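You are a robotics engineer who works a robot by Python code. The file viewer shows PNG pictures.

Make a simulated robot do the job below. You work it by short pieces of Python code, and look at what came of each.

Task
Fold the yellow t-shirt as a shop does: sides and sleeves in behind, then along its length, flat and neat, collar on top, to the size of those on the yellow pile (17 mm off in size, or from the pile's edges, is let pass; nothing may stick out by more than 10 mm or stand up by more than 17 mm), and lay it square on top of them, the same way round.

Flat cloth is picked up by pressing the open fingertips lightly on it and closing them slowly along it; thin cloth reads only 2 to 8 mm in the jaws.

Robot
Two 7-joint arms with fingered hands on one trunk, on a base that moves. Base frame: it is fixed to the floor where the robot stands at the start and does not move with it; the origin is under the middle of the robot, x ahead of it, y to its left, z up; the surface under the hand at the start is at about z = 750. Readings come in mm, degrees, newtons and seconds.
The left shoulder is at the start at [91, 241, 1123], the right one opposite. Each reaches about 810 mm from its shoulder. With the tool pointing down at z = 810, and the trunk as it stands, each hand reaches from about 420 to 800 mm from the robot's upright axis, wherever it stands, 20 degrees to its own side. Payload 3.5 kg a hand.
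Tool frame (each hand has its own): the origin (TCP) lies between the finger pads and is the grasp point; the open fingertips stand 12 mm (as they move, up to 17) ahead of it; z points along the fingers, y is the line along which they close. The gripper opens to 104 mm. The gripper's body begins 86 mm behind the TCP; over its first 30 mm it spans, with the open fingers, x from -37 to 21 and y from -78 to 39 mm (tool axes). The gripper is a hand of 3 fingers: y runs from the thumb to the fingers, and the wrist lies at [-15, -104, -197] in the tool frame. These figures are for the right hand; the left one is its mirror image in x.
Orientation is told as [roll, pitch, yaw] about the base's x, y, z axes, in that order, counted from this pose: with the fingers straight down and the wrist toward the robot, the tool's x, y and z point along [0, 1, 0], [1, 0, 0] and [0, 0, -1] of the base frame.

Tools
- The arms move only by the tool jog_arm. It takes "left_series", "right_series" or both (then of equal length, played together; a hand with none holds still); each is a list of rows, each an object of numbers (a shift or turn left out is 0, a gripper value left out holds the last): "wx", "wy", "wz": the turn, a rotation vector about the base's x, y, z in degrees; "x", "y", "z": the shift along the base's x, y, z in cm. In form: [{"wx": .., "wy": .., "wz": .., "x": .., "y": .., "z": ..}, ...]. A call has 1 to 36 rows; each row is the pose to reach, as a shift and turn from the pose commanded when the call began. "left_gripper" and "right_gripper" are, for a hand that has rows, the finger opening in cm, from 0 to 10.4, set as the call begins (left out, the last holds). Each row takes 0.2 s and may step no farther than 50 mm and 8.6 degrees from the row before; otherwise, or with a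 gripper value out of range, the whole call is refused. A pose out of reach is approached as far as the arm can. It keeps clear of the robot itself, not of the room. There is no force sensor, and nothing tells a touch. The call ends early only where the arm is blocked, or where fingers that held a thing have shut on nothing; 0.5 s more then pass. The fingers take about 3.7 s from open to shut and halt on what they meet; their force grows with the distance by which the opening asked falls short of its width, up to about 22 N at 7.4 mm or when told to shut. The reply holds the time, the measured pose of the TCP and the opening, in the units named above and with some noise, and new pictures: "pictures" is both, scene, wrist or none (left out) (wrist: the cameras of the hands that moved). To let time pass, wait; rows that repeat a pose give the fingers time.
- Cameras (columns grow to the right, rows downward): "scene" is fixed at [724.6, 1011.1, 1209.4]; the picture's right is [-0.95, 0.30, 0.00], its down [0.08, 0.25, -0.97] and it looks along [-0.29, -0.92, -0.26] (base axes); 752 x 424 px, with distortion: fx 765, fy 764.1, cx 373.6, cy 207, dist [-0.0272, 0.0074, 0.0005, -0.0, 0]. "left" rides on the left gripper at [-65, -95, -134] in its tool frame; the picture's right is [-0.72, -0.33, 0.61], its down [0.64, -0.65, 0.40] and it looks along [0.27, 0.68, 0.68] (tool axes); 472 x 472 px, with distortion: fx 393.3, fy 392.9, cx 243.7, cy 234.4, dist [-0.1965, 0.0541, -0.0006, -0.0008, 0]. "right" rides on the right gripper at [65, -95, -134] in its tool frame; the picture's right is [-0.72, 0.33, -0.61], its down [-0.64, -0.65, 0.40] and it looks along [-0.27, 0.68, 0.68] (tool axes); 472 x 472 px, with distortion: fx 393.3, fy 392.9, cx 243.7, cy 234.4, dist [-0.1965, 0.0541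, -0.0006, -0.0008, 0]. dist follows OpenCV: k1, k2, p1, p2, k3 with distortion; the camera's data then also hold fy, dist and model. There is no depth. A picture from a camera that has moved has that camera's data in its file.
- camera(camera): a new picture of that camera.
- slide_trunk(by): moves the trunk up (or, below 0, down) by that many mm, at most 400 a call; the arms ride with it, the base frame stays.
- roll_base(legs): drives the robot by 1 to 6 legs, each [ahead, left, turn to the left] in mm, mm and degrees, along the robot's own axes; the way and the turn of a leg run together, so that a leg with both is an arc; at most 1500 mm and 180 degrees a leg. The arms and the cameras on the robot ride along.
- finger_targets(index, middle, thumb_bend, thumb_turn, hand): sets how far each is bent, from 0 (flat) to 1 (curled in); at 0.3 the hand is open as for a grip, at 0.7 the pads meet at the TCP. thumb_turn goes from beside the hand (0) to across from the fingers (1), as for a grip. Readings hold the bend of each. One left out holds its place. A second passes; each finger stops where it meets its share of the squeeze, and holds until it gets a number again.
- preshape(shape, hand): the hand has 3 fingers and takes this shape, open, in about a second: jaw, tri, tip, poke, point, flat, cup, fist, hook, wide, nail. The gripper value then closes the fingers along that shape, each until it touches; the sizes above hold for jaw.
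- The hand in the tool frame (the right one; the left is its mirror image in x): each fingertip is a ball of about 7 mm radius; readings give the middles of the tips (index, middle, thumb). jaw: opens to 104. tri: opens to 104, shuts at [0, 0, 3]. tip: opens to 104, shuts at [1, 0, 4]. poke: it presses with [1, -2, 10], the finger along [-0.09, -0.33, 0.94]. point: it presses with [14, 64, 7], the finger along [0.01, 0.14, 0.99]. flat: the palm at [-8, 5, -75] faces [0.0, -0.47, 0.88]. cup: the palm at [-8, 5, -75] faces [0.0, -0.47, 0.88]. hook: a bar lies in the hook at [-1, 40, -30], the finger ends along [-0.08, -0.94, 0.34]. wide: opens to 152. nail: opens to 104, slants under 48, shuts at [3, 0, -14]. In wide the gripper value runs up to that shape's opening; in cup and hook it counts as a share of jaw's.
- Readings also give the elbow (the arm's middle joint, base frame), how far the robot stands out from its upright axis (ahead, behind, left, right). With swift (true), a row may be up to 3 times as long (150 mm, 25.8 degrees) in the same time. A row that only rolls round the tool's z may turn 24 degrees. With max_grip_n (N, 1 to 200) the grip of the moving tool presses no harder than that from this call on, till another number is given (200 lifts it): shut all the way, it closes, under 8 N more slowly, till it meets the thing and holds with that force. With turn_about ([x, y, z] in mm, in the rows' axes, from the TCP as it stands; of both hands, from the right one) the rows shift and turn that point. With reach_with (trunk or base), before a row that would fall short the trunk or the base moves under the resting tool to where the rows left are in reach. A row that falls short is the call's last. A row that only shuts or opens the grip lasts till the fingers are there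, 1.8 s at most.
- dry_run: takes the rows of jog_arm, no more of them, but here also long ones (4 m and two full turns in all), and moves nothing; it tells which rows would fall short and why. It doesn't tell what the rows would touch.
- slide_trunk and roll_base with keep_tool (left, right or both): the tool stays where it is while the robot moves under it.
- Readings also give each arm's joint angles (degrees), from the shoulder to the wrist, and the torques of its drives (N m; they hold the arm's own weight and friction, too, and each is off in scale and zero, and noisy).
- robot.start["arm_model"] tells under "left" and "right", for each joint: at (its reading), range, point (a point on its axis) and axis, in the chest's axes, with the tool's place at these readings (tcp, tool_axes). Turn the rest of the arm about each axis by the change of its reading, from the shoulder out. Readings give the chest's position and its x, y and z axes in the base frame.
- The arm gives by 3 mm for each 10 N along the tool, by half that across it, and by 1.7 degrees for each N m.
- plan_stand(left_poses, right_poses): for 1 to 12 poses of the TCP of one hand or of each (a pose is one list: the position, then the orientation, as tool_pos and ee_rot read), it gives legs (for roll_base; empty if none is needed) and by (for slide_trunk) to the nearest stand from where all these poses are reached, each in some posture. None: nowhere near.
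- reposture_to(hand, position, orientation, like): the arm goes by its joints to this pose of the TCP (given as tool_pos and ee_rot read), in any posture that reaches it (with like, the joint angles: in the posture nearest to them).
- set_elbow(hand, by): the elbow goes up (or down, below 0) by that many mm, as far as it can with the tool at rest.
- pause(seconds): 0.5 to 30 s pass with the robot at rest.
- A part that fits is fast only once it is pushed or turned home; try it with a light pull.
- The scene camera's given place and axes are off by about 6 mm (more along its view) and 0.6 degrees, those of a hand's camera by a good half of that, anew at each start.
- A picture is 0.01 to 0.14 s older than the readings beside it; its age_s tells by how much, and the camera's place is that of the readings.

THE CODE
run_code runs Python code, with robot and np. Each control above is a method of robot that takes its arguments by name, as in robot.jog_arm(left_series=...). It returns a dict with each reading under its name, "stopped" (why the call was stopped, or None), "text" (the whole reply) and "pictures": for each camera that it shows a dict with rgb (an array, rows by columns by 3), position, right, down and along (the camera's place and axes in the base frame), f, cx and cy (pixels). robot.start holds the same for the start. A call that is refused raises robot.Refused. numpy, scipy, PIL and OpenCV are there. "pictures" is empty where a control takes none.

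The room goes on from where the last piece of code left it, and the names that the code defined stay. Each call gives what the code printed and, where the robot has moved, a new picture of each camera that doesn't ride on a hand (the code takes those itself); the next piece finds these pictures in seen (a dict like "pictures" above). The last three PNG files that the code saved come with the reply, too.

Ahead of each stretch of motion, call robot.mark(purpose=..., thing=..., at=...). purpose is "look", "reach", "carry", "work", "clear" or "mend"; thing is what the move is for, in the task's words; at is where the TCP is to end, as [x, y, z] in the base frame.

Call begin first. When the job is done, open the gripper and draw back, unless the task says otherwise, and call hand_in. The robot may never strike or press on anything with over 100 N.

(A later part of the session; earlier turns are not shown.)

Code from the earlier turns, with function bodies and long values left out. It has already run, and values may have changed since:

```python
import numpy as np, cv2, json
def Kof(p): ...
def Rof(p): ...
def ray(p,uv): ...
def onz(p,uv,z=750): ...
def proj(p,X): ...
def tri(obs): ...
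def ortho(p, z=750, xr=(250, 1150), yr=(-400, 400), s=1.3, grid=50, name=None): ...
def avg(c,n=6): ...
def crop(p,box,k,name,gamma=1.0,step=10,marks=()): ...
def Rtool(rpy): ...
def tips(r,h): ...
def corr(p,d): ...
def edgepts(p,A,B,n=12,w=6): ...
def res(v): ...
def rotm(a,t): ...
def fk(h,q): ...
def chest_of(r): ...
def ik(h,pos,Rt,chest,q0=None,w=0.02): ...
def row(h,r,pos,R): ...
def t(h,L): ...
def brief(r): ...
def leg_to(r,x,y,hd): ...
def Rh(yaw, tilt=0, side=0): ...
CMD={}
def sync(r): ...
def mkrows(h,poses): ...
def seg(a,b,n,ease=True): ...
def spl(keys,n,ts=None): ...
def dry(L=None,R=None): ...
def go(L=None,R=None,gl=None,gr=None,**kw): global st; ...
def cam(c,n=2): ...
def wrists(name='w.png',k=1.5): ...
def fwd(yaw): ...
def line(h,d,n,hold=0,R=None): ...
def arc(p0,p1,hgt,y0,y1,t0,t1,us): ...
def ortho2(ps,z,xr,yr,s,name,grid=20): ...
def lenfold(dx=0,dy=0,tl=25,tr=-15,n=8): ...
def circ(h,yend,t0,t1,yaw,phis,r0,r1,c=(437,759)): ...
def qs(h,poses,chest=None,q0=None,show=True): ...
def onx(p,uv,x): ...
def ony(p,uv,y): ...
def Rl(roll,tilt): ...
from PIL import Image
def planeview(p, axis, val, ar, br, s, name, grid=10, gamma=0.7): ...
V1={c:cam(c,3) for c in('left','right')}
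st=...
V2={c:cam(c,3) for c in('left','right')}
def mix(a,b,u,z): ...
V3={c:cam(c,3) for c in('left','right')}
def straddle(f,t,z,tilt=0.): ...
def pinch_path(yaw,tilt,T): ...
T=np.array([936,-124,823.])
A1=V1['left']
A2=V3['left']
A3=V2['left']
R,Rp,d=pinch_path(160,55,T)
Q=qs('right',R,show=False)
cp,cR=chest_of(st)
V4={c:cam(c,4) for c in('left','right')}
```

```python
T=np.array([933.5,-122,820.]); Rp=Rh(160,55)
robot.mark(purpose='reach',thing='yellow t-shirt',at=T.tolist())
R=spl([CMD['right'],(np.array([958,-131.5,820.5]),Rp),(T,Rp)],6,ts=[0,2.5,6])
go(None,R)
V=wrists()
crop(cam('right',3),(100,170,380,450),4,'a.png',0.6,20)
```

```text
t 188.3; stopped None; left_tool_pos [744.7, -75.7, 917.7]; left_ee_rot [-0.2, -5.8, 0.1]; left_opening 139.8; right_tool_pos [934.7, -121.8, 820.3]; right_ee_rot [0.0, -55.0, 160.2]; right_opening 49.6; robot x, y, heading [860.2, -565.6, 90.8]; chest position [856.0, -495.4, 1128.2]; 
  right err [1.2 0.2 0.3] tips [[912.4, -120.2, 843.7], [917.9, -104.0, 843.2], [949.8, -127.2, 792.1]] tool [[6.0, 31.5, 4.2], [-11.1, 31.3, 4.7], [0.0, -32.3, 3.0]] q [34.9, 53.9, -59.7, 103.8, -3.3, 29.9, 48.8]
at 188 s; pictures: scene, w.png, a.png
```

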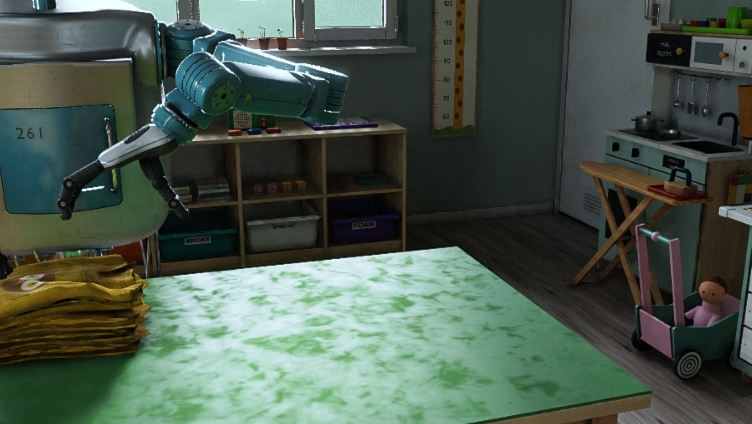

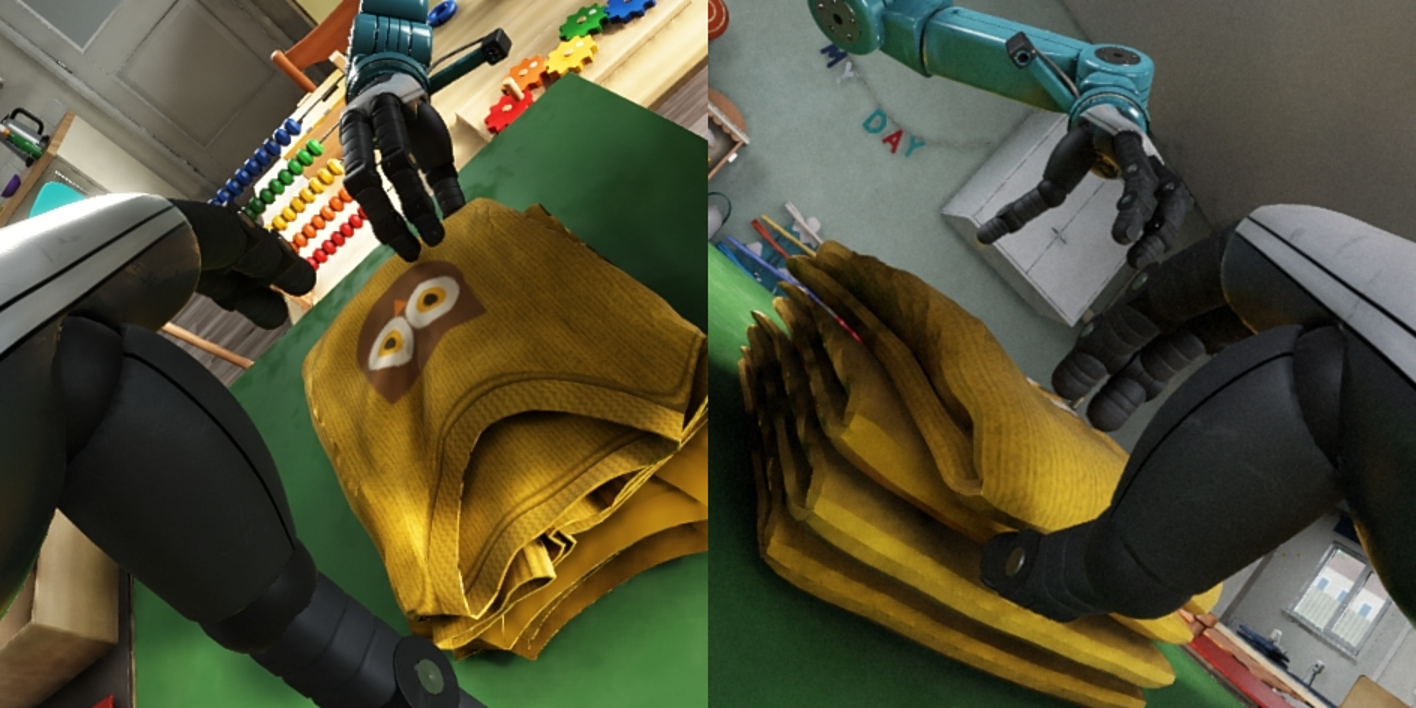

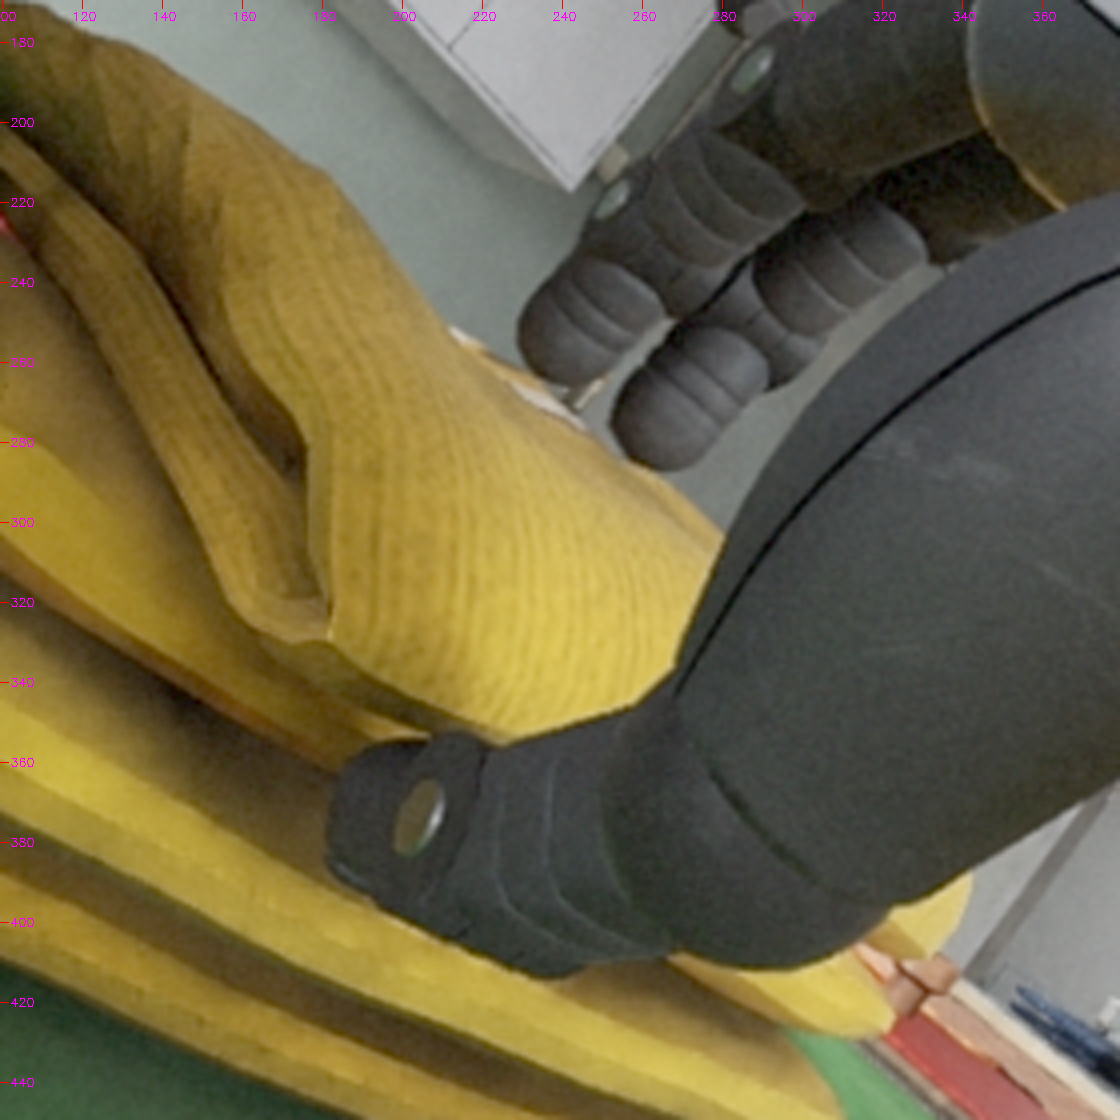

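```python
R=line('right',[-1,0.4,4],5,hold=6)
go(None,R,gr=0,max_grip_n=8)
V=wrists()
crop(cam('right',3),(100,170,380,450),4,'a.png',0.6,20)
```

```text
t 193.0; stopped None; left_tool_pos [744.7, -75.7, 917.7]; left_ee_rot [-0.2, -5.8, 0.1]; left_opening 139.8; right_tool_pos [933.5, -121.7, 823.9]; right_ee_rot [-0.1, -55.1, 160.2]; right_opening 0.0; robot x, y, heading [860.2, -565.6, 90.8]; chest position [855.9, -495.4, 1128.2]; 
  right err [ 1.  -0.1 -0.1] tips [[924.6, -126.4, 825.4], [930.4, -107.7, 824.9], [938.3, -121.6, 810.5]] tool [[7.4, 5.1, 4.7], [-12.1, 5.2, 5.7], [-1.7, -13.6, 4.0]] q [35.2, 54.1, -59.8, 104.5, -3.3, 29.4, 49.1]
at 193 s; pictures: scene, w.png, a.png
```

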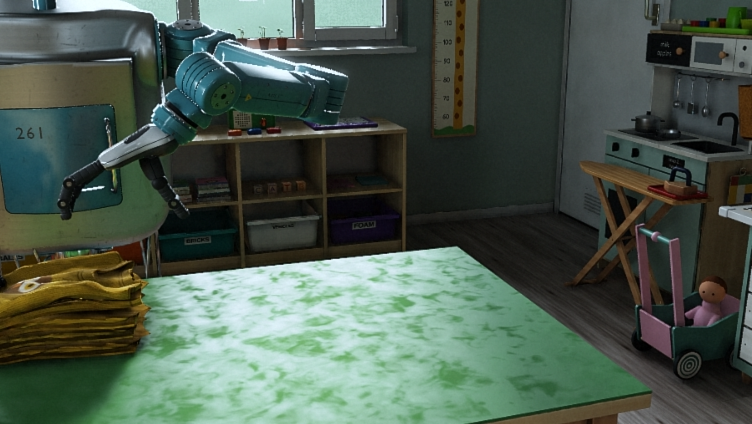

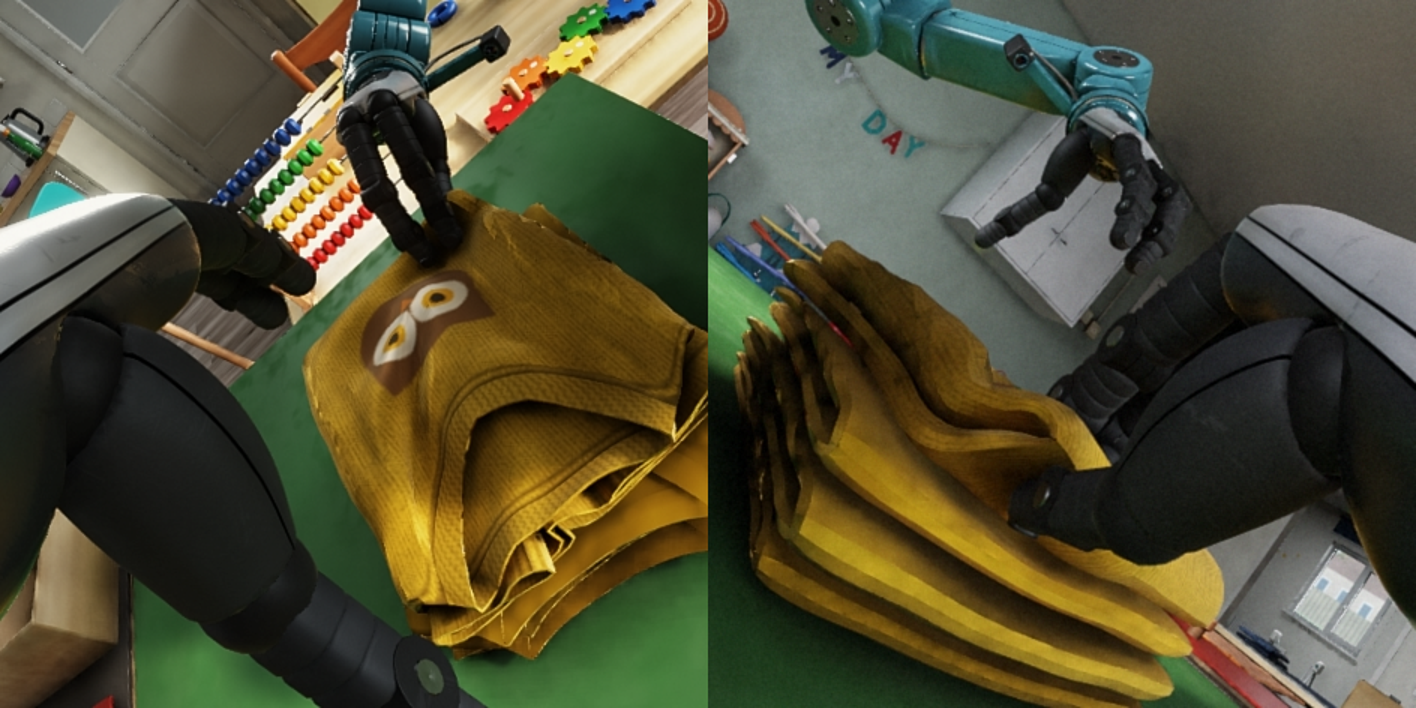

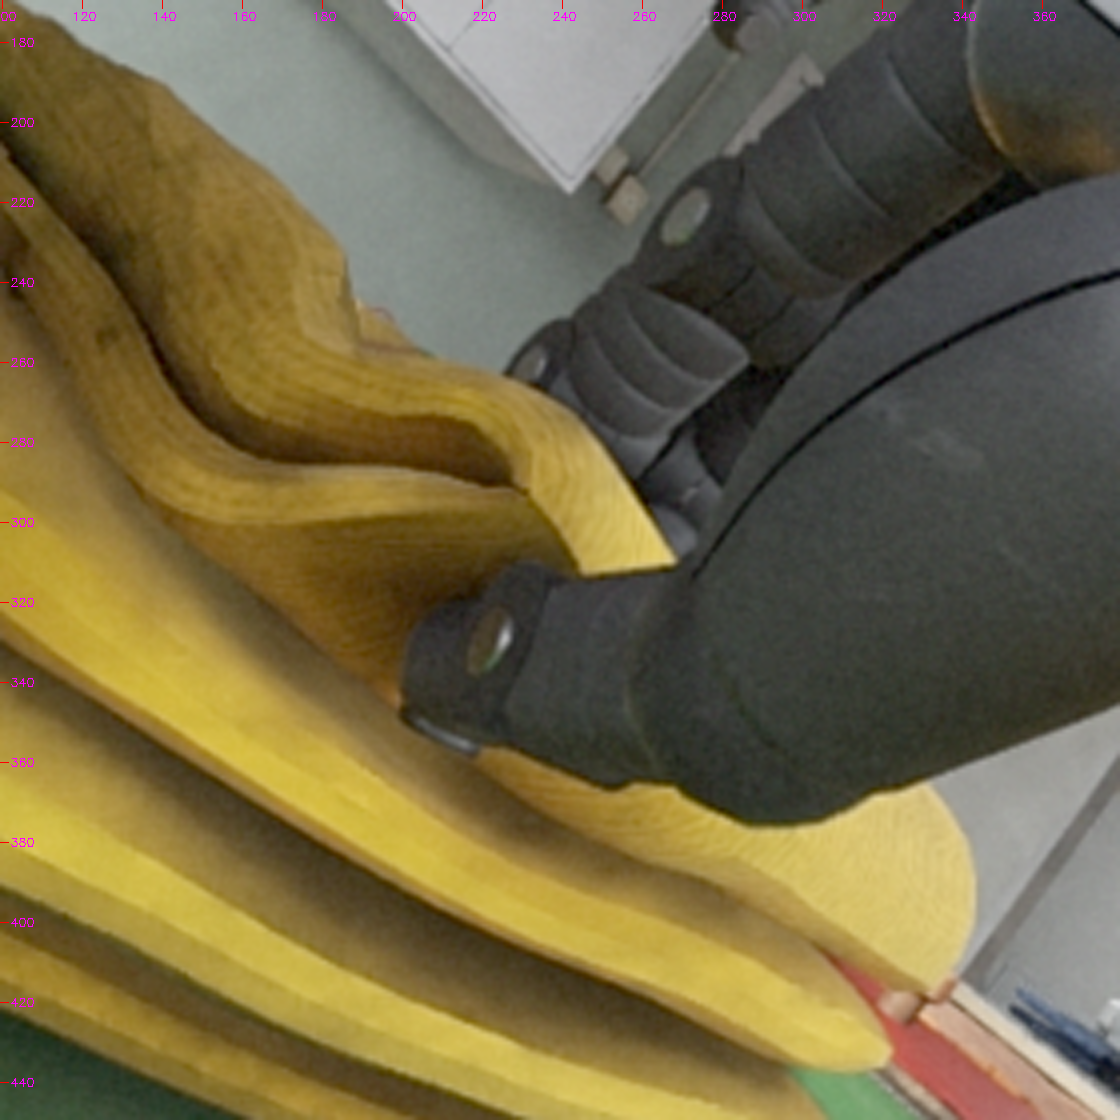

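```python
a=CMD['right']; P0=a[0].copy()
robot.mark(purpose='carry',thing='yellow t-shirt',at=[918,-143,826])
R=spl([a,(P0+np.array([-3,-2,28]),Rh(160,58)),(P0+np.array([-12,-14,42]),Rh(156,61)),(P0+np.array([-16,-24,38]),Rh(153,62))],8,ts=[0,3,5.5,8])
o=dry(None,R)
if 'every row' in o['text']: go(None,R)
V=wrists()
S=cam('scene',3); crop(S,(0,200,220,400),5,'s.png',0.7,20)
ortho2([V['left'],V3['left']],830,(700,980),(-200,40),3.0,'a.png')
```

```text
every row is in reach
right fingertips at the last pose, as now bent (base frame): [[908.0, -149.0, 864.0], [915.0, -131.0, 863.0], [920.0, -146.0, 848.0]]
t 195.2; stopped None; left_tool_pos [744.7, -75.7, 917.7]; left_ee_rot [-0.2, -5.8, 0.1]; left_opening 139.8; right_tool_pos [917.3, -145.7, 861.7]; right_ee_rot [0.0, -61.8, 153.2]; right_opening 0.0; robot x, y, heading [860.2, -565.6, 90.8]; chest position [856.0, -495.4, 1128.2]; 
  right err [ 0.8 -0.1 -0.3] tips [[908.1, -149.4, 864.0], [916.1, -131.5, 863.6], [920.7, -145.5, 847.8]] tool [[7.4, 5.1, 4.7], [-12.1, 5.2, 5.7], [-1.7, -13.6, 4.0]] q [19.0, 51.9, -46.1, 116.4, 3.1, 21.8, 36.9]
at 195 s; pictures: scene, w.png, s.png, a.png
```

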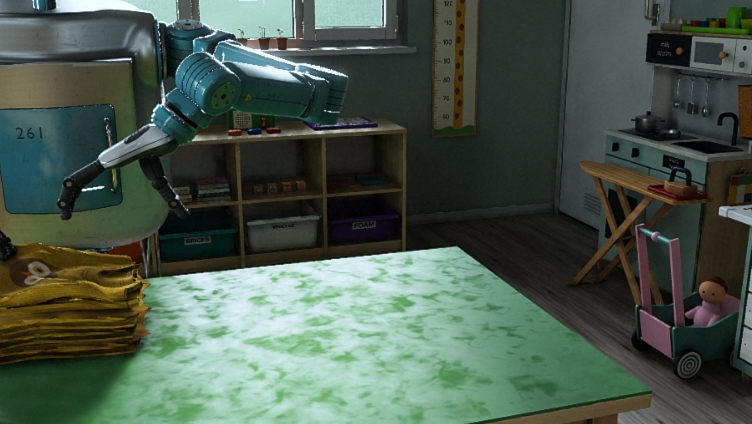

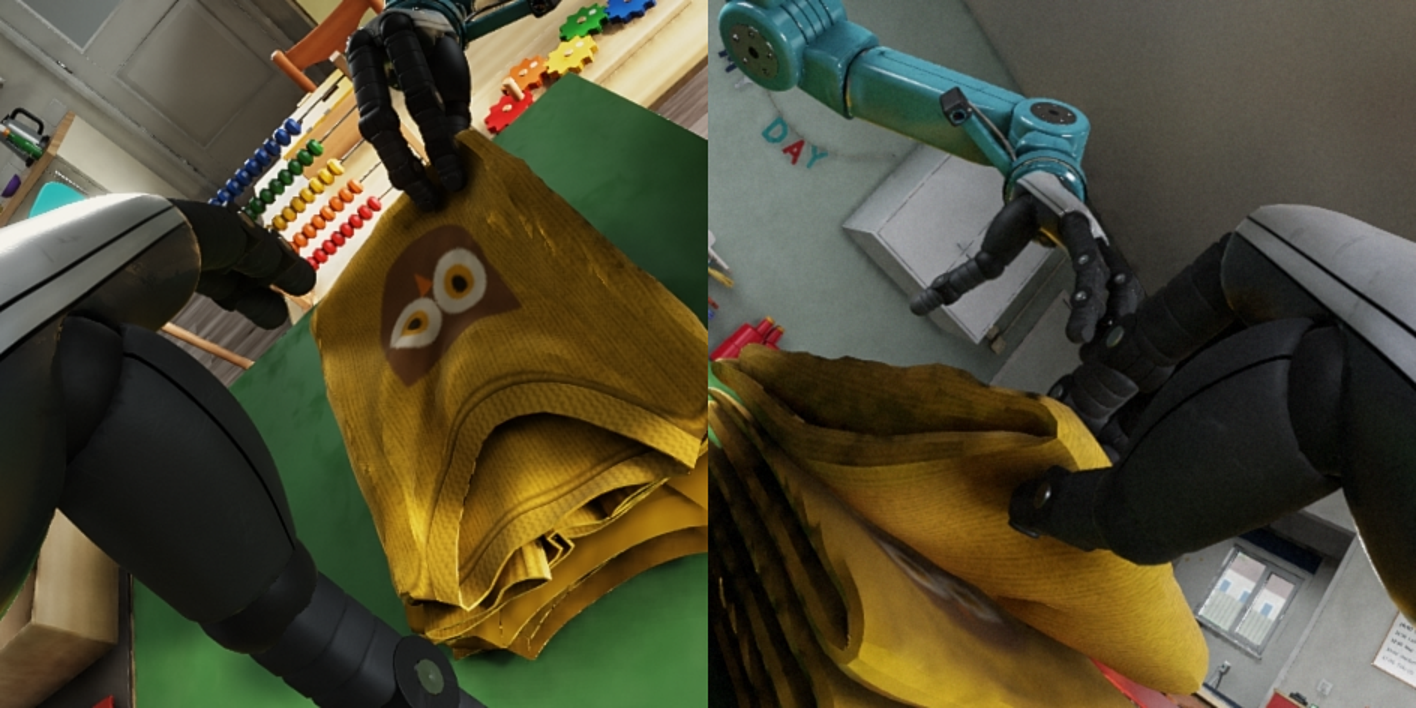

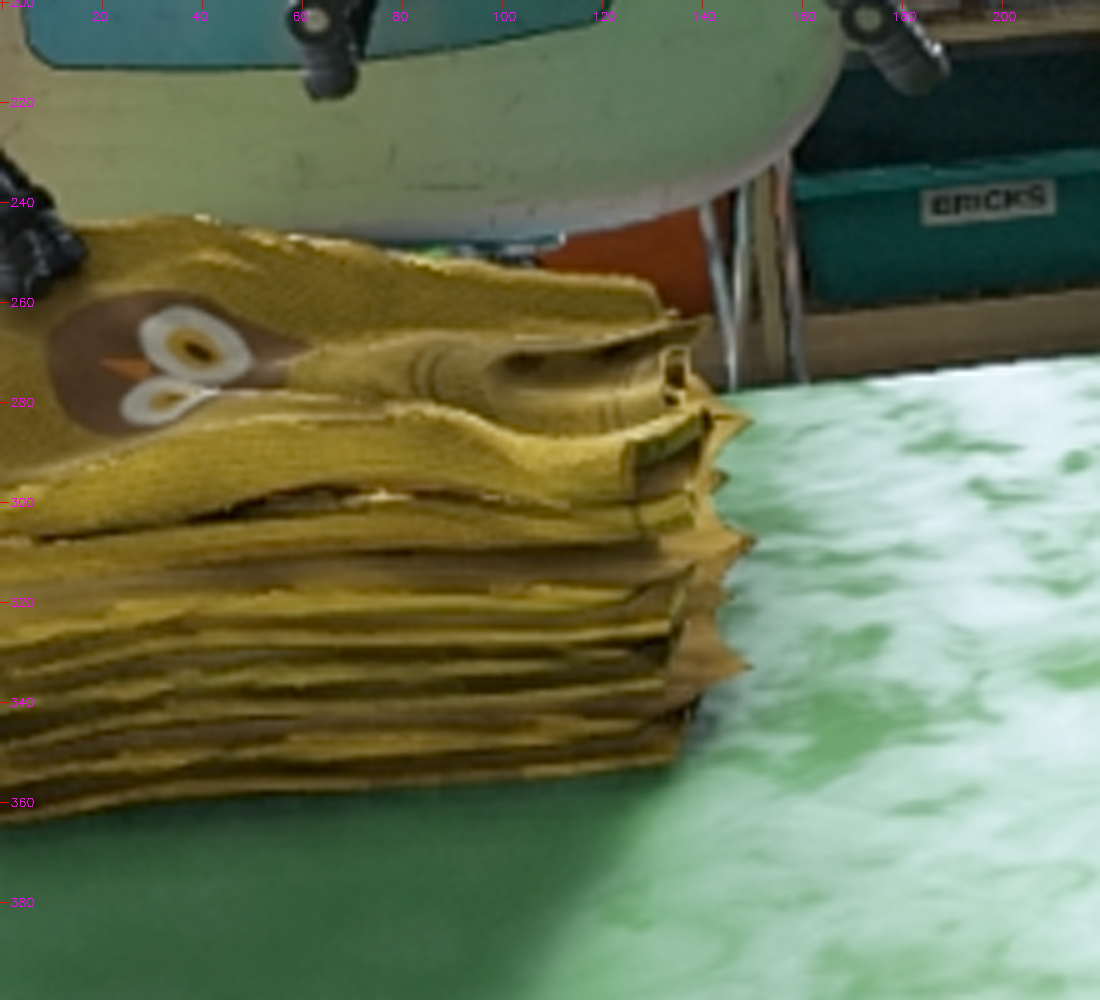

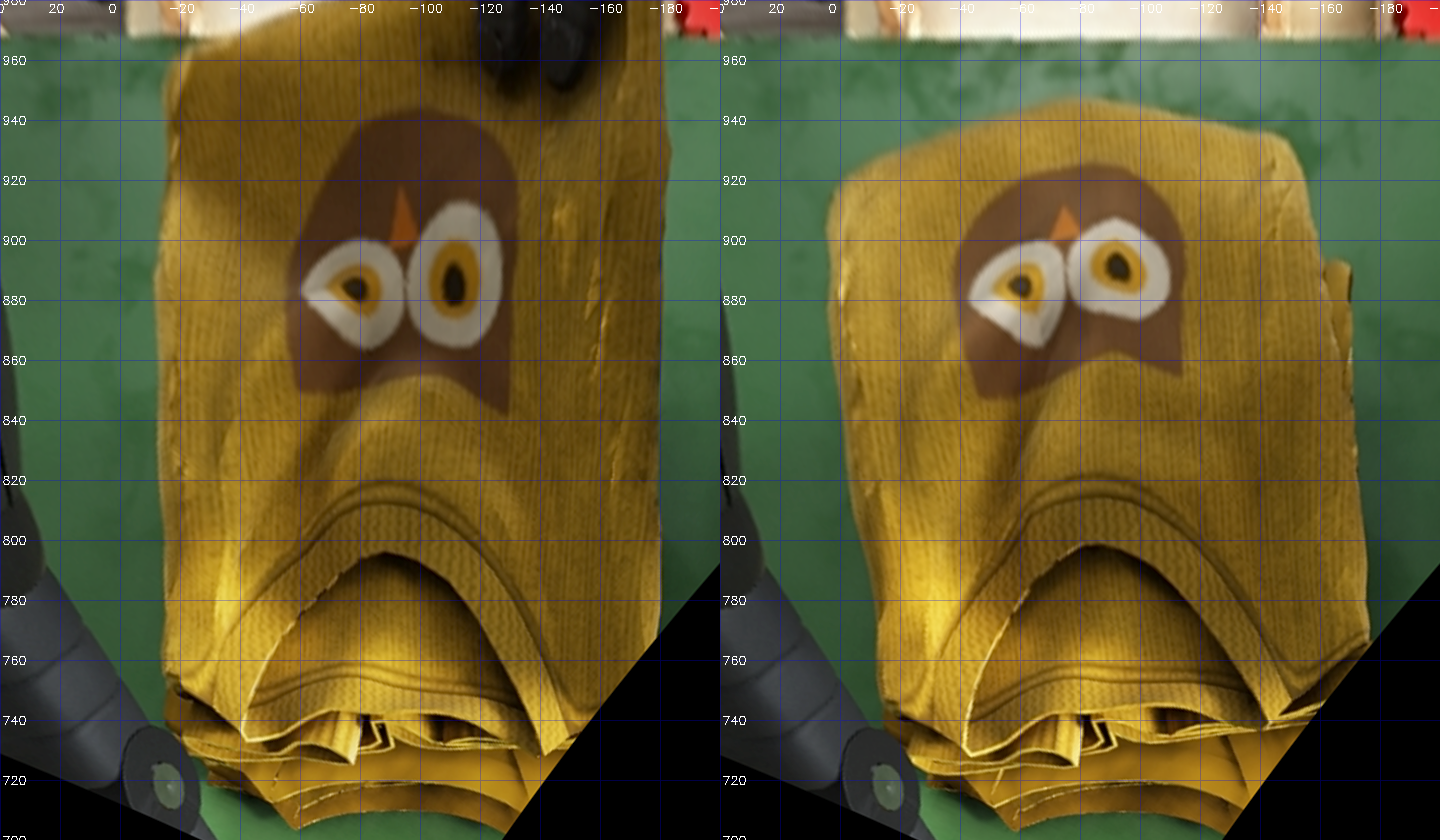

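```python
a=CMD['right']
R=spl([a,(np.array([914.5,-139,853.]),Rh(155,62)),(np.array([917,-137.5,828.]),Rh(155.5,63))],7,ts=[0,3,7])
o=dry(None,R)
if 'every row' in o['text']: go(None,R)
V=wrists()
S=cam('scene',3); crop(S,(0,200,220,400),5,'s.png',0.7,20)
ortho2([V['left'],V3['left']],822,(700,980),(-200,40),3.0,'a.png')
```

```text
every row is in reach
right fingertips at the last pose, as now bent (base frame): [[908.0, -141.0, 830.0], [915.0, -123.0, 830.0], [920.0, -138.0, 814.0]]
t 197.4; stopped None; left_tool_pos [744.7, -75.8, 917.7]; left_ee_rot [-0.2, -5.8, 0.1]; left_opening 139.8; right_tool_pos [917.5, -137.7, 828.0]; right_ee_rot [0.2, -62.7, 155.5]; right_opening 0.0; robot x, y, heading [860.2, -565.6, 90.8]; chest position [856.0, -495.4, 1128.2]; 
  right err [ 0.5 -0.2  0. ] tips [[908.5, -141.8, 830.4], [915.7, -123.6, 830.0], [920.6, -137.3, 814.1]] tool [[7.4, 5.1, 4.7], [-12.1, 5.2, 5.7], [-1.7, -13.6, 4.0]] q [22.5, 48.8, -50.4, 106.2, 1.0, 30.5, 38.0]
at 198 s; pictures: scene, w.png, s.png, a.png
```

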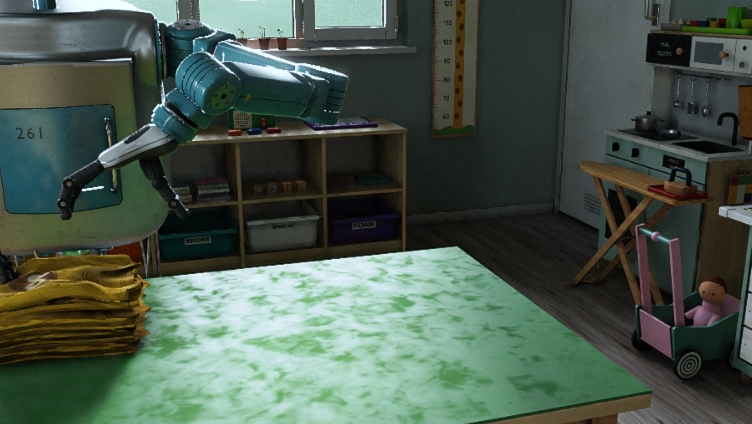

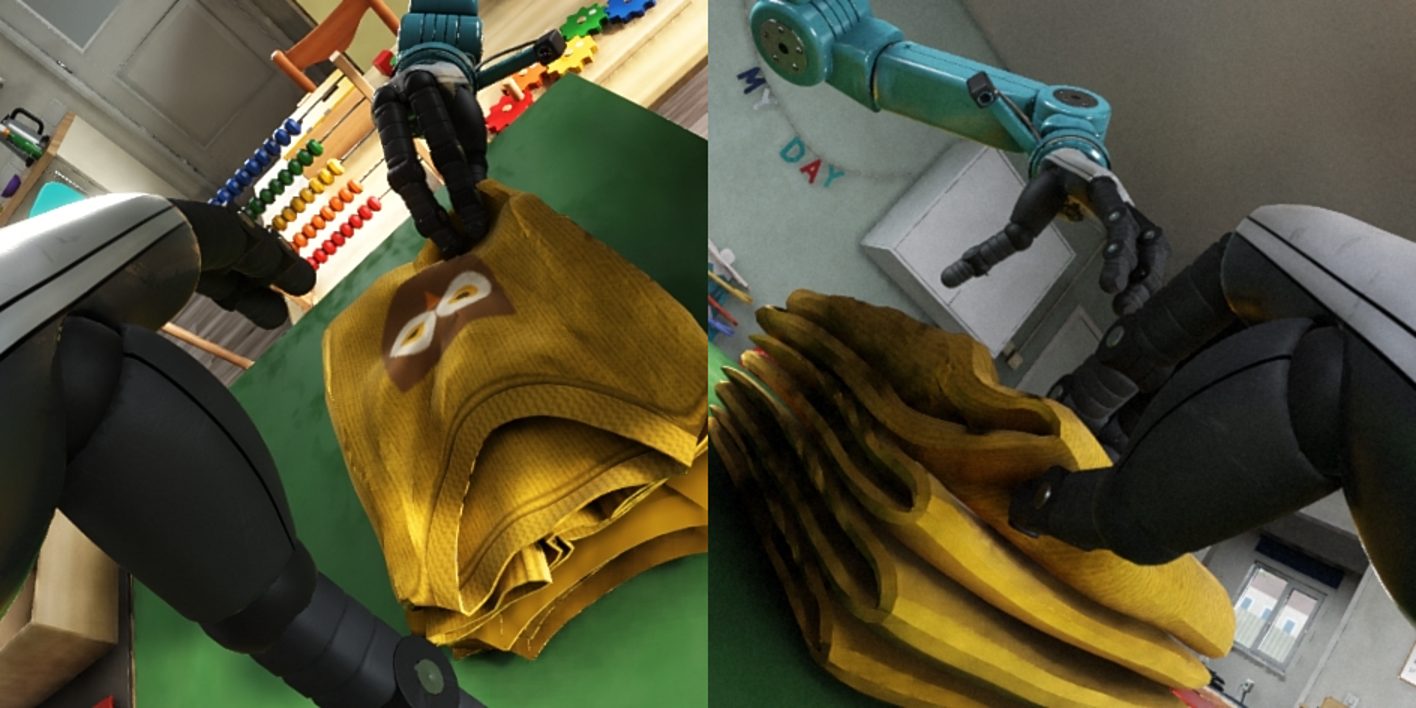

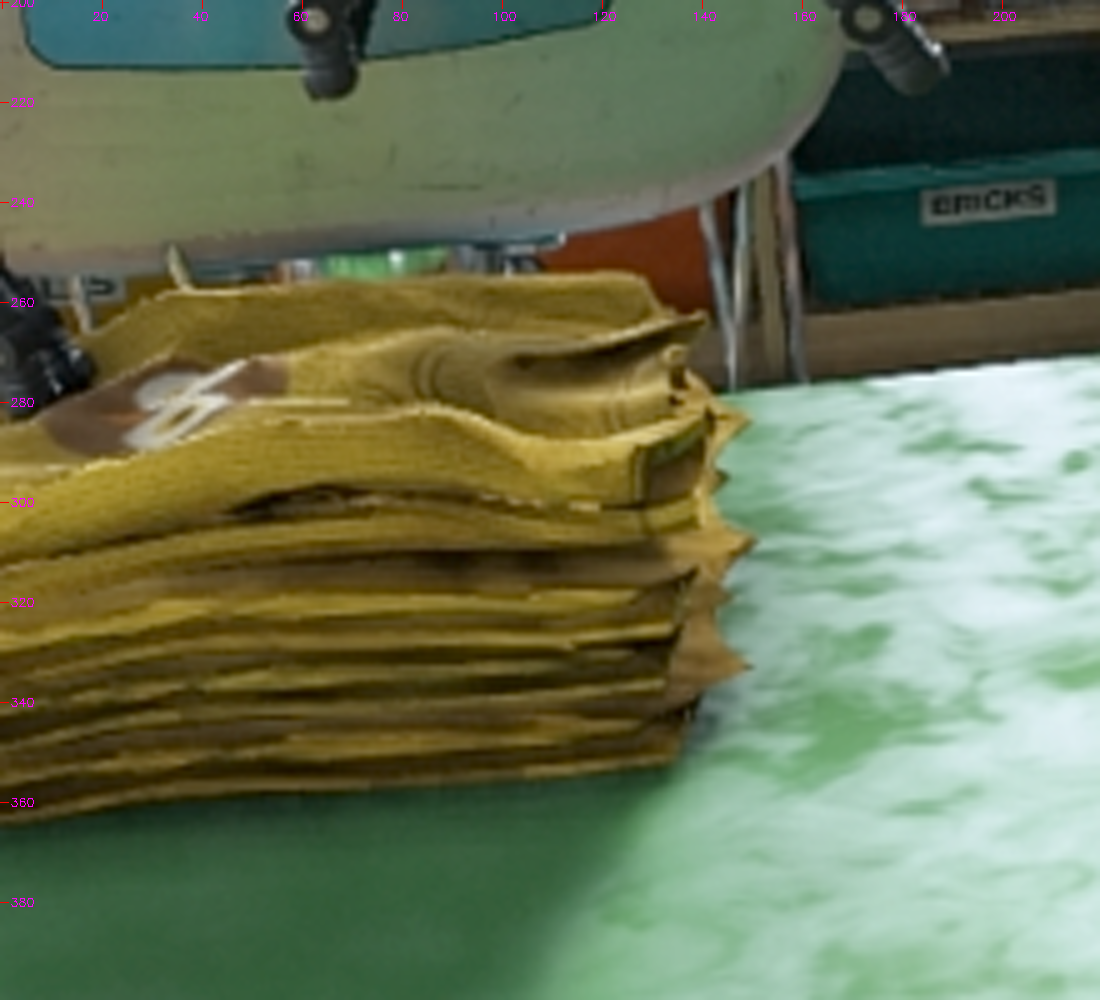

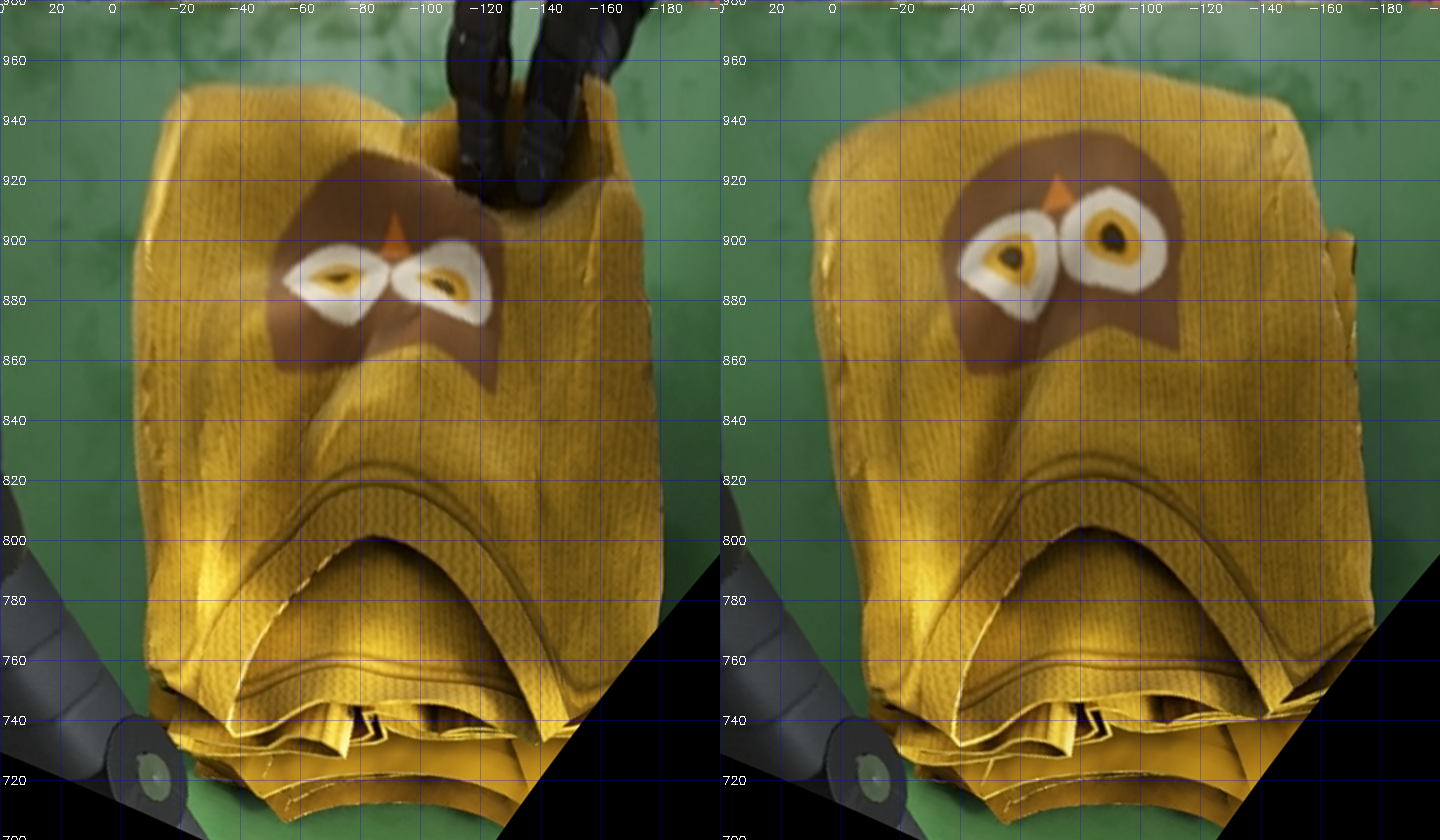

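```python
a=CMD['right']; P0=a[0].copy()
robot.mark(purpose='clear',thing='yellow t-shirt',at=[985,-150,845])
R=[(P0+np.array(d),a[1]) for d in ([0,0,1],[0,0,3],[0,0,5],[1,0,7],[4,0,8],[11,-1,8],[22,-3,8],[36,-6,8],[50,-9,9],[62,-11,12],[68,-12,17])]
o=dry(None,R)
if 'every row' in o['text']: go(None,R,gr=32,max_grip_n=20)
V5={c:cam(c,3) for c in('left','right')}
Image.fromarray(np.hstack([V5['left']['rgb'],V5['right']['rgb']]).astype(np.uint8)).resize((1416,708),Image.BICUBIC).save('w.png')
planeview(V5['right'],'x',935,(-220,10),(745,880),6,'s.png')
ortho2([V5['left'],V3['left']],822,(700,980),(-200,40),3.0,'a.png')
```

```text
every row is in reach
right fingertips at the last pose, as now bent (base frame): [[976.0, -153.0, 847.0], [983.0, -135.0, 847.0], [988.0, -150.0, 831.0]]
t 201.1; stopped None; left_tool_pos [744.7, -75.7, 917.6]; left_ee_rot [-0.2, -5.8, 0.2]; left_opening 139.8; right_tool_pos [985.5, -149.2, 845.0]; right_ee_rot [0.3, -62.7, 155.4]; right_opening 33.3; robot x, y, heading [860.2, -565.6, 90.8]; chest position [856.0, -495.4, 1128.2]; 
  right err [0.5 0.3 0. ] tips [[970.1, -148.8, 863.9], [976.4, -133.3, 864.6], [993.5, -152.8, 822.6]] tool [[6.0, 23.3, 4.0], [-10.7, 24.2, 4.2], [-0.1, -23.9, 2.5]] q [16.8, 60.0, -44.3, 108.5, 5.9, 38.6, 38.5]
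at 201 s; pictures: scene, w.png, s.png, a.png
```

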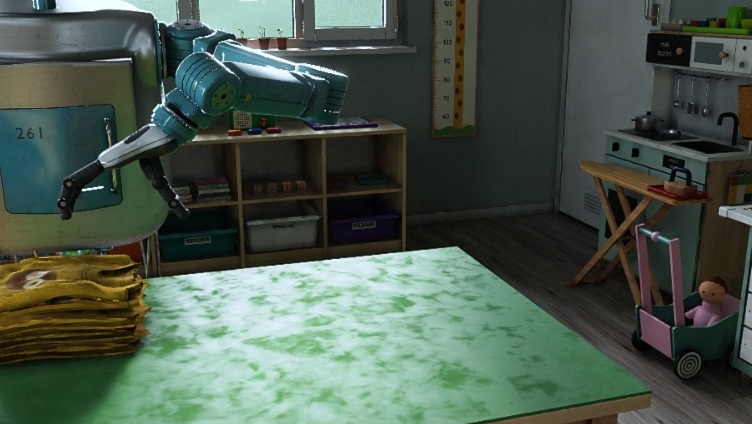

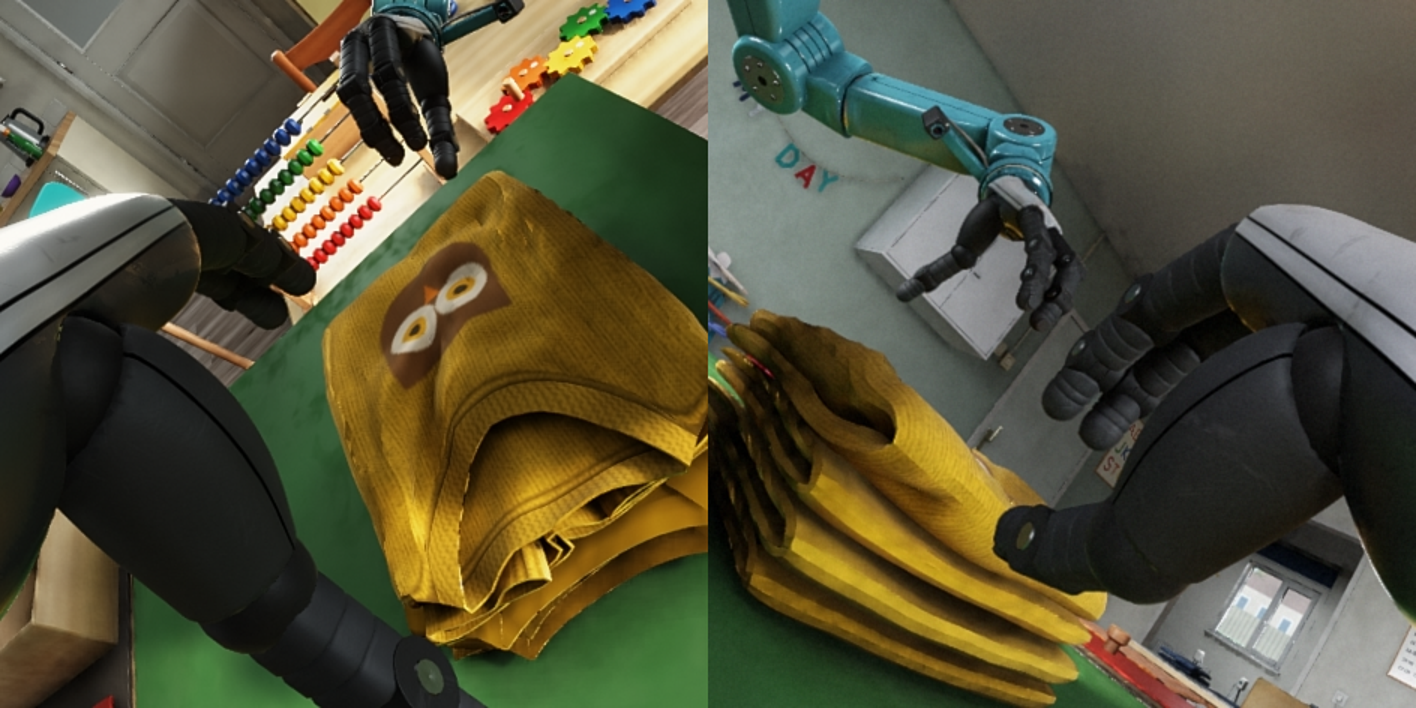

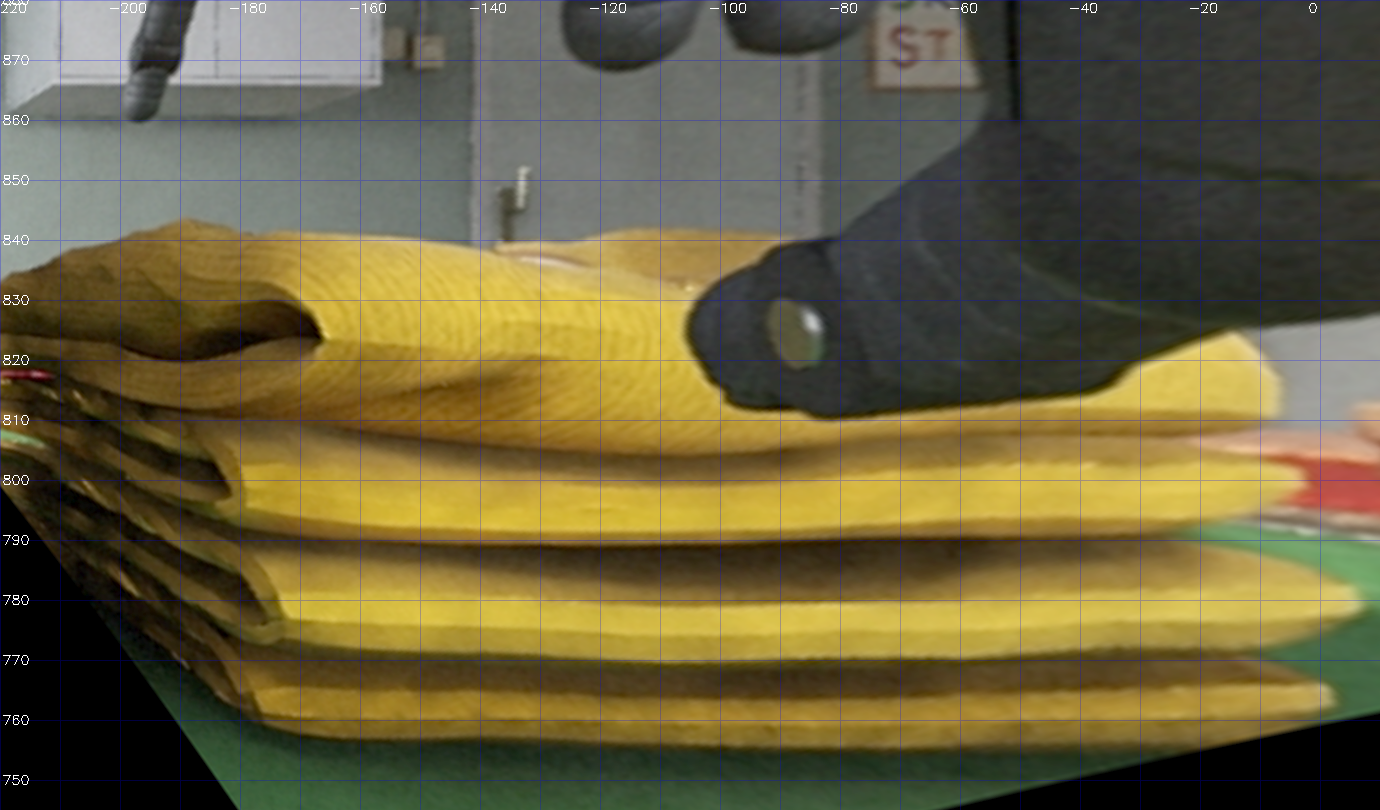

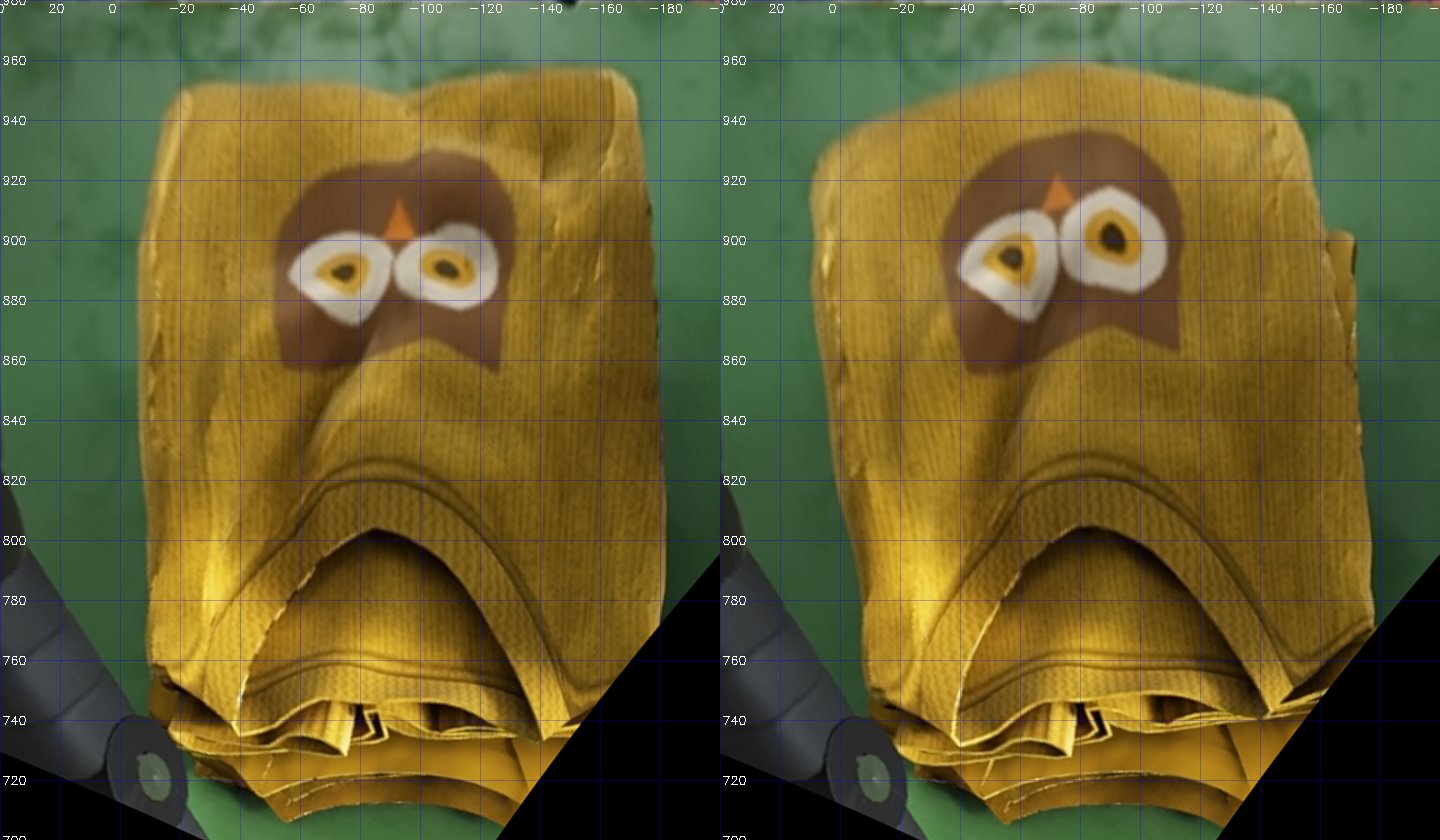

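```python
robot.mark(purpose='reach',thing='yellow t-shirt',at=[790,-150,830])
st=robot.preshape(shape='flat',hand='left'); st=robot.preshape(shape='flat',hand='right')
brief(st)
for h in('left','right'): print(h,tips(st,h).round(1).tolist(),st[h+'_fingertips'])
print(st['text'][:1500])
V=wrists()
S=cam('scene',3); crop(S,(0,80,300,380),4,'s.png',0.7,20)
```

```text
t 202.9; stopped None; left_tool_pos [744.7, -75.7, 917.7]; left_ee_rot [-0.2, -5.8, 0.1]; left_opening 96.0; right_tool_pos [985.3, -149.1, 845.1]; right_ee_rot [0.3, -62.7, 155.4]; right_opening 96.0; robot x, y, heading [860.2, -565.6, 90.8]; chest position [856.0, -495.4, 1128.2]; 
left [[837.6, -86.5, 950.6], [848.9, -65.3, 947.0], [796.6, -115.7, 969.6]] [[-11.0, 95.7, -23.3], [10.2, 106.6, -18.7], [-40.3, 56.8, -46.3]]
right [[958.6, -149.0, 935.7], [959.6, -125.7, 940.0], [981.6, -198.3, 912.9]] [[11.1, 91.7, -19.9], [-10.5, 99.5, -14.1], [46.5, 52.4, -46.1]]
t: 202.9
left_tool_pos: [744.7, -75.7, 917.7]
left_ee_rot: [-0.2, -5.8, 0.1]
left_opening: 96.0
left_shape: flat
left_bend: [0.0, 0.0, 0.7, 0.0]
left_fingertips: [[-11.0, 95.7, -23.3], [10.2, 106.6, -18.7], [-40.3, 56.8, -46.3]]
left_joint angles: [83.0, 43.4, -68.6, 99.2, 105.6, -67.0, -41.7]
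left_joint torques: [10.5, 0.18, 8.34, 0.55, 0.45, 0.51, 0.02]
left_elbow: [424.0, -254.0, 1059.0]
right_tool_pos: [985.3, -149.1, 845.1]
right_ee_rot: [0.3, -62.7, 155.4]
right_opening: 96.0
right_shape: flat
right_bend: [0.04, 0.04, 0.72, 0.18]
right_fingertips: [[11.1, 91.7, -19.9], [-10.5, 99.5, -14.1], [46.5, 52.4, -46.1]]
right_joint angles: [16.8, 60.0, -44.3, 108.5, 5.9, 38.6, 38.5]
right_joint torques: [5.14, 7.53, 3.87, 3.53, 0.42, 0.71, 0.13]
right_elbow: [1347.0, -432.0, 959.0]
trunk travel left (down, up): [-222.0, 532.0]
robot x, y, heading: [860.2, -565.6, 90.8]
stands out: [560.0, 240.0, 500.0, 570.0]
chest position: [856.0, -495.4, 1128.2]
chest axes: [[-0.0156, 0.98, -0.1982], [-0.9999, -0.0159, 0.0], [-0.0032, 0.1982, 0.9802]]
at 203 s; pictures: scene, w.png, s.png
```

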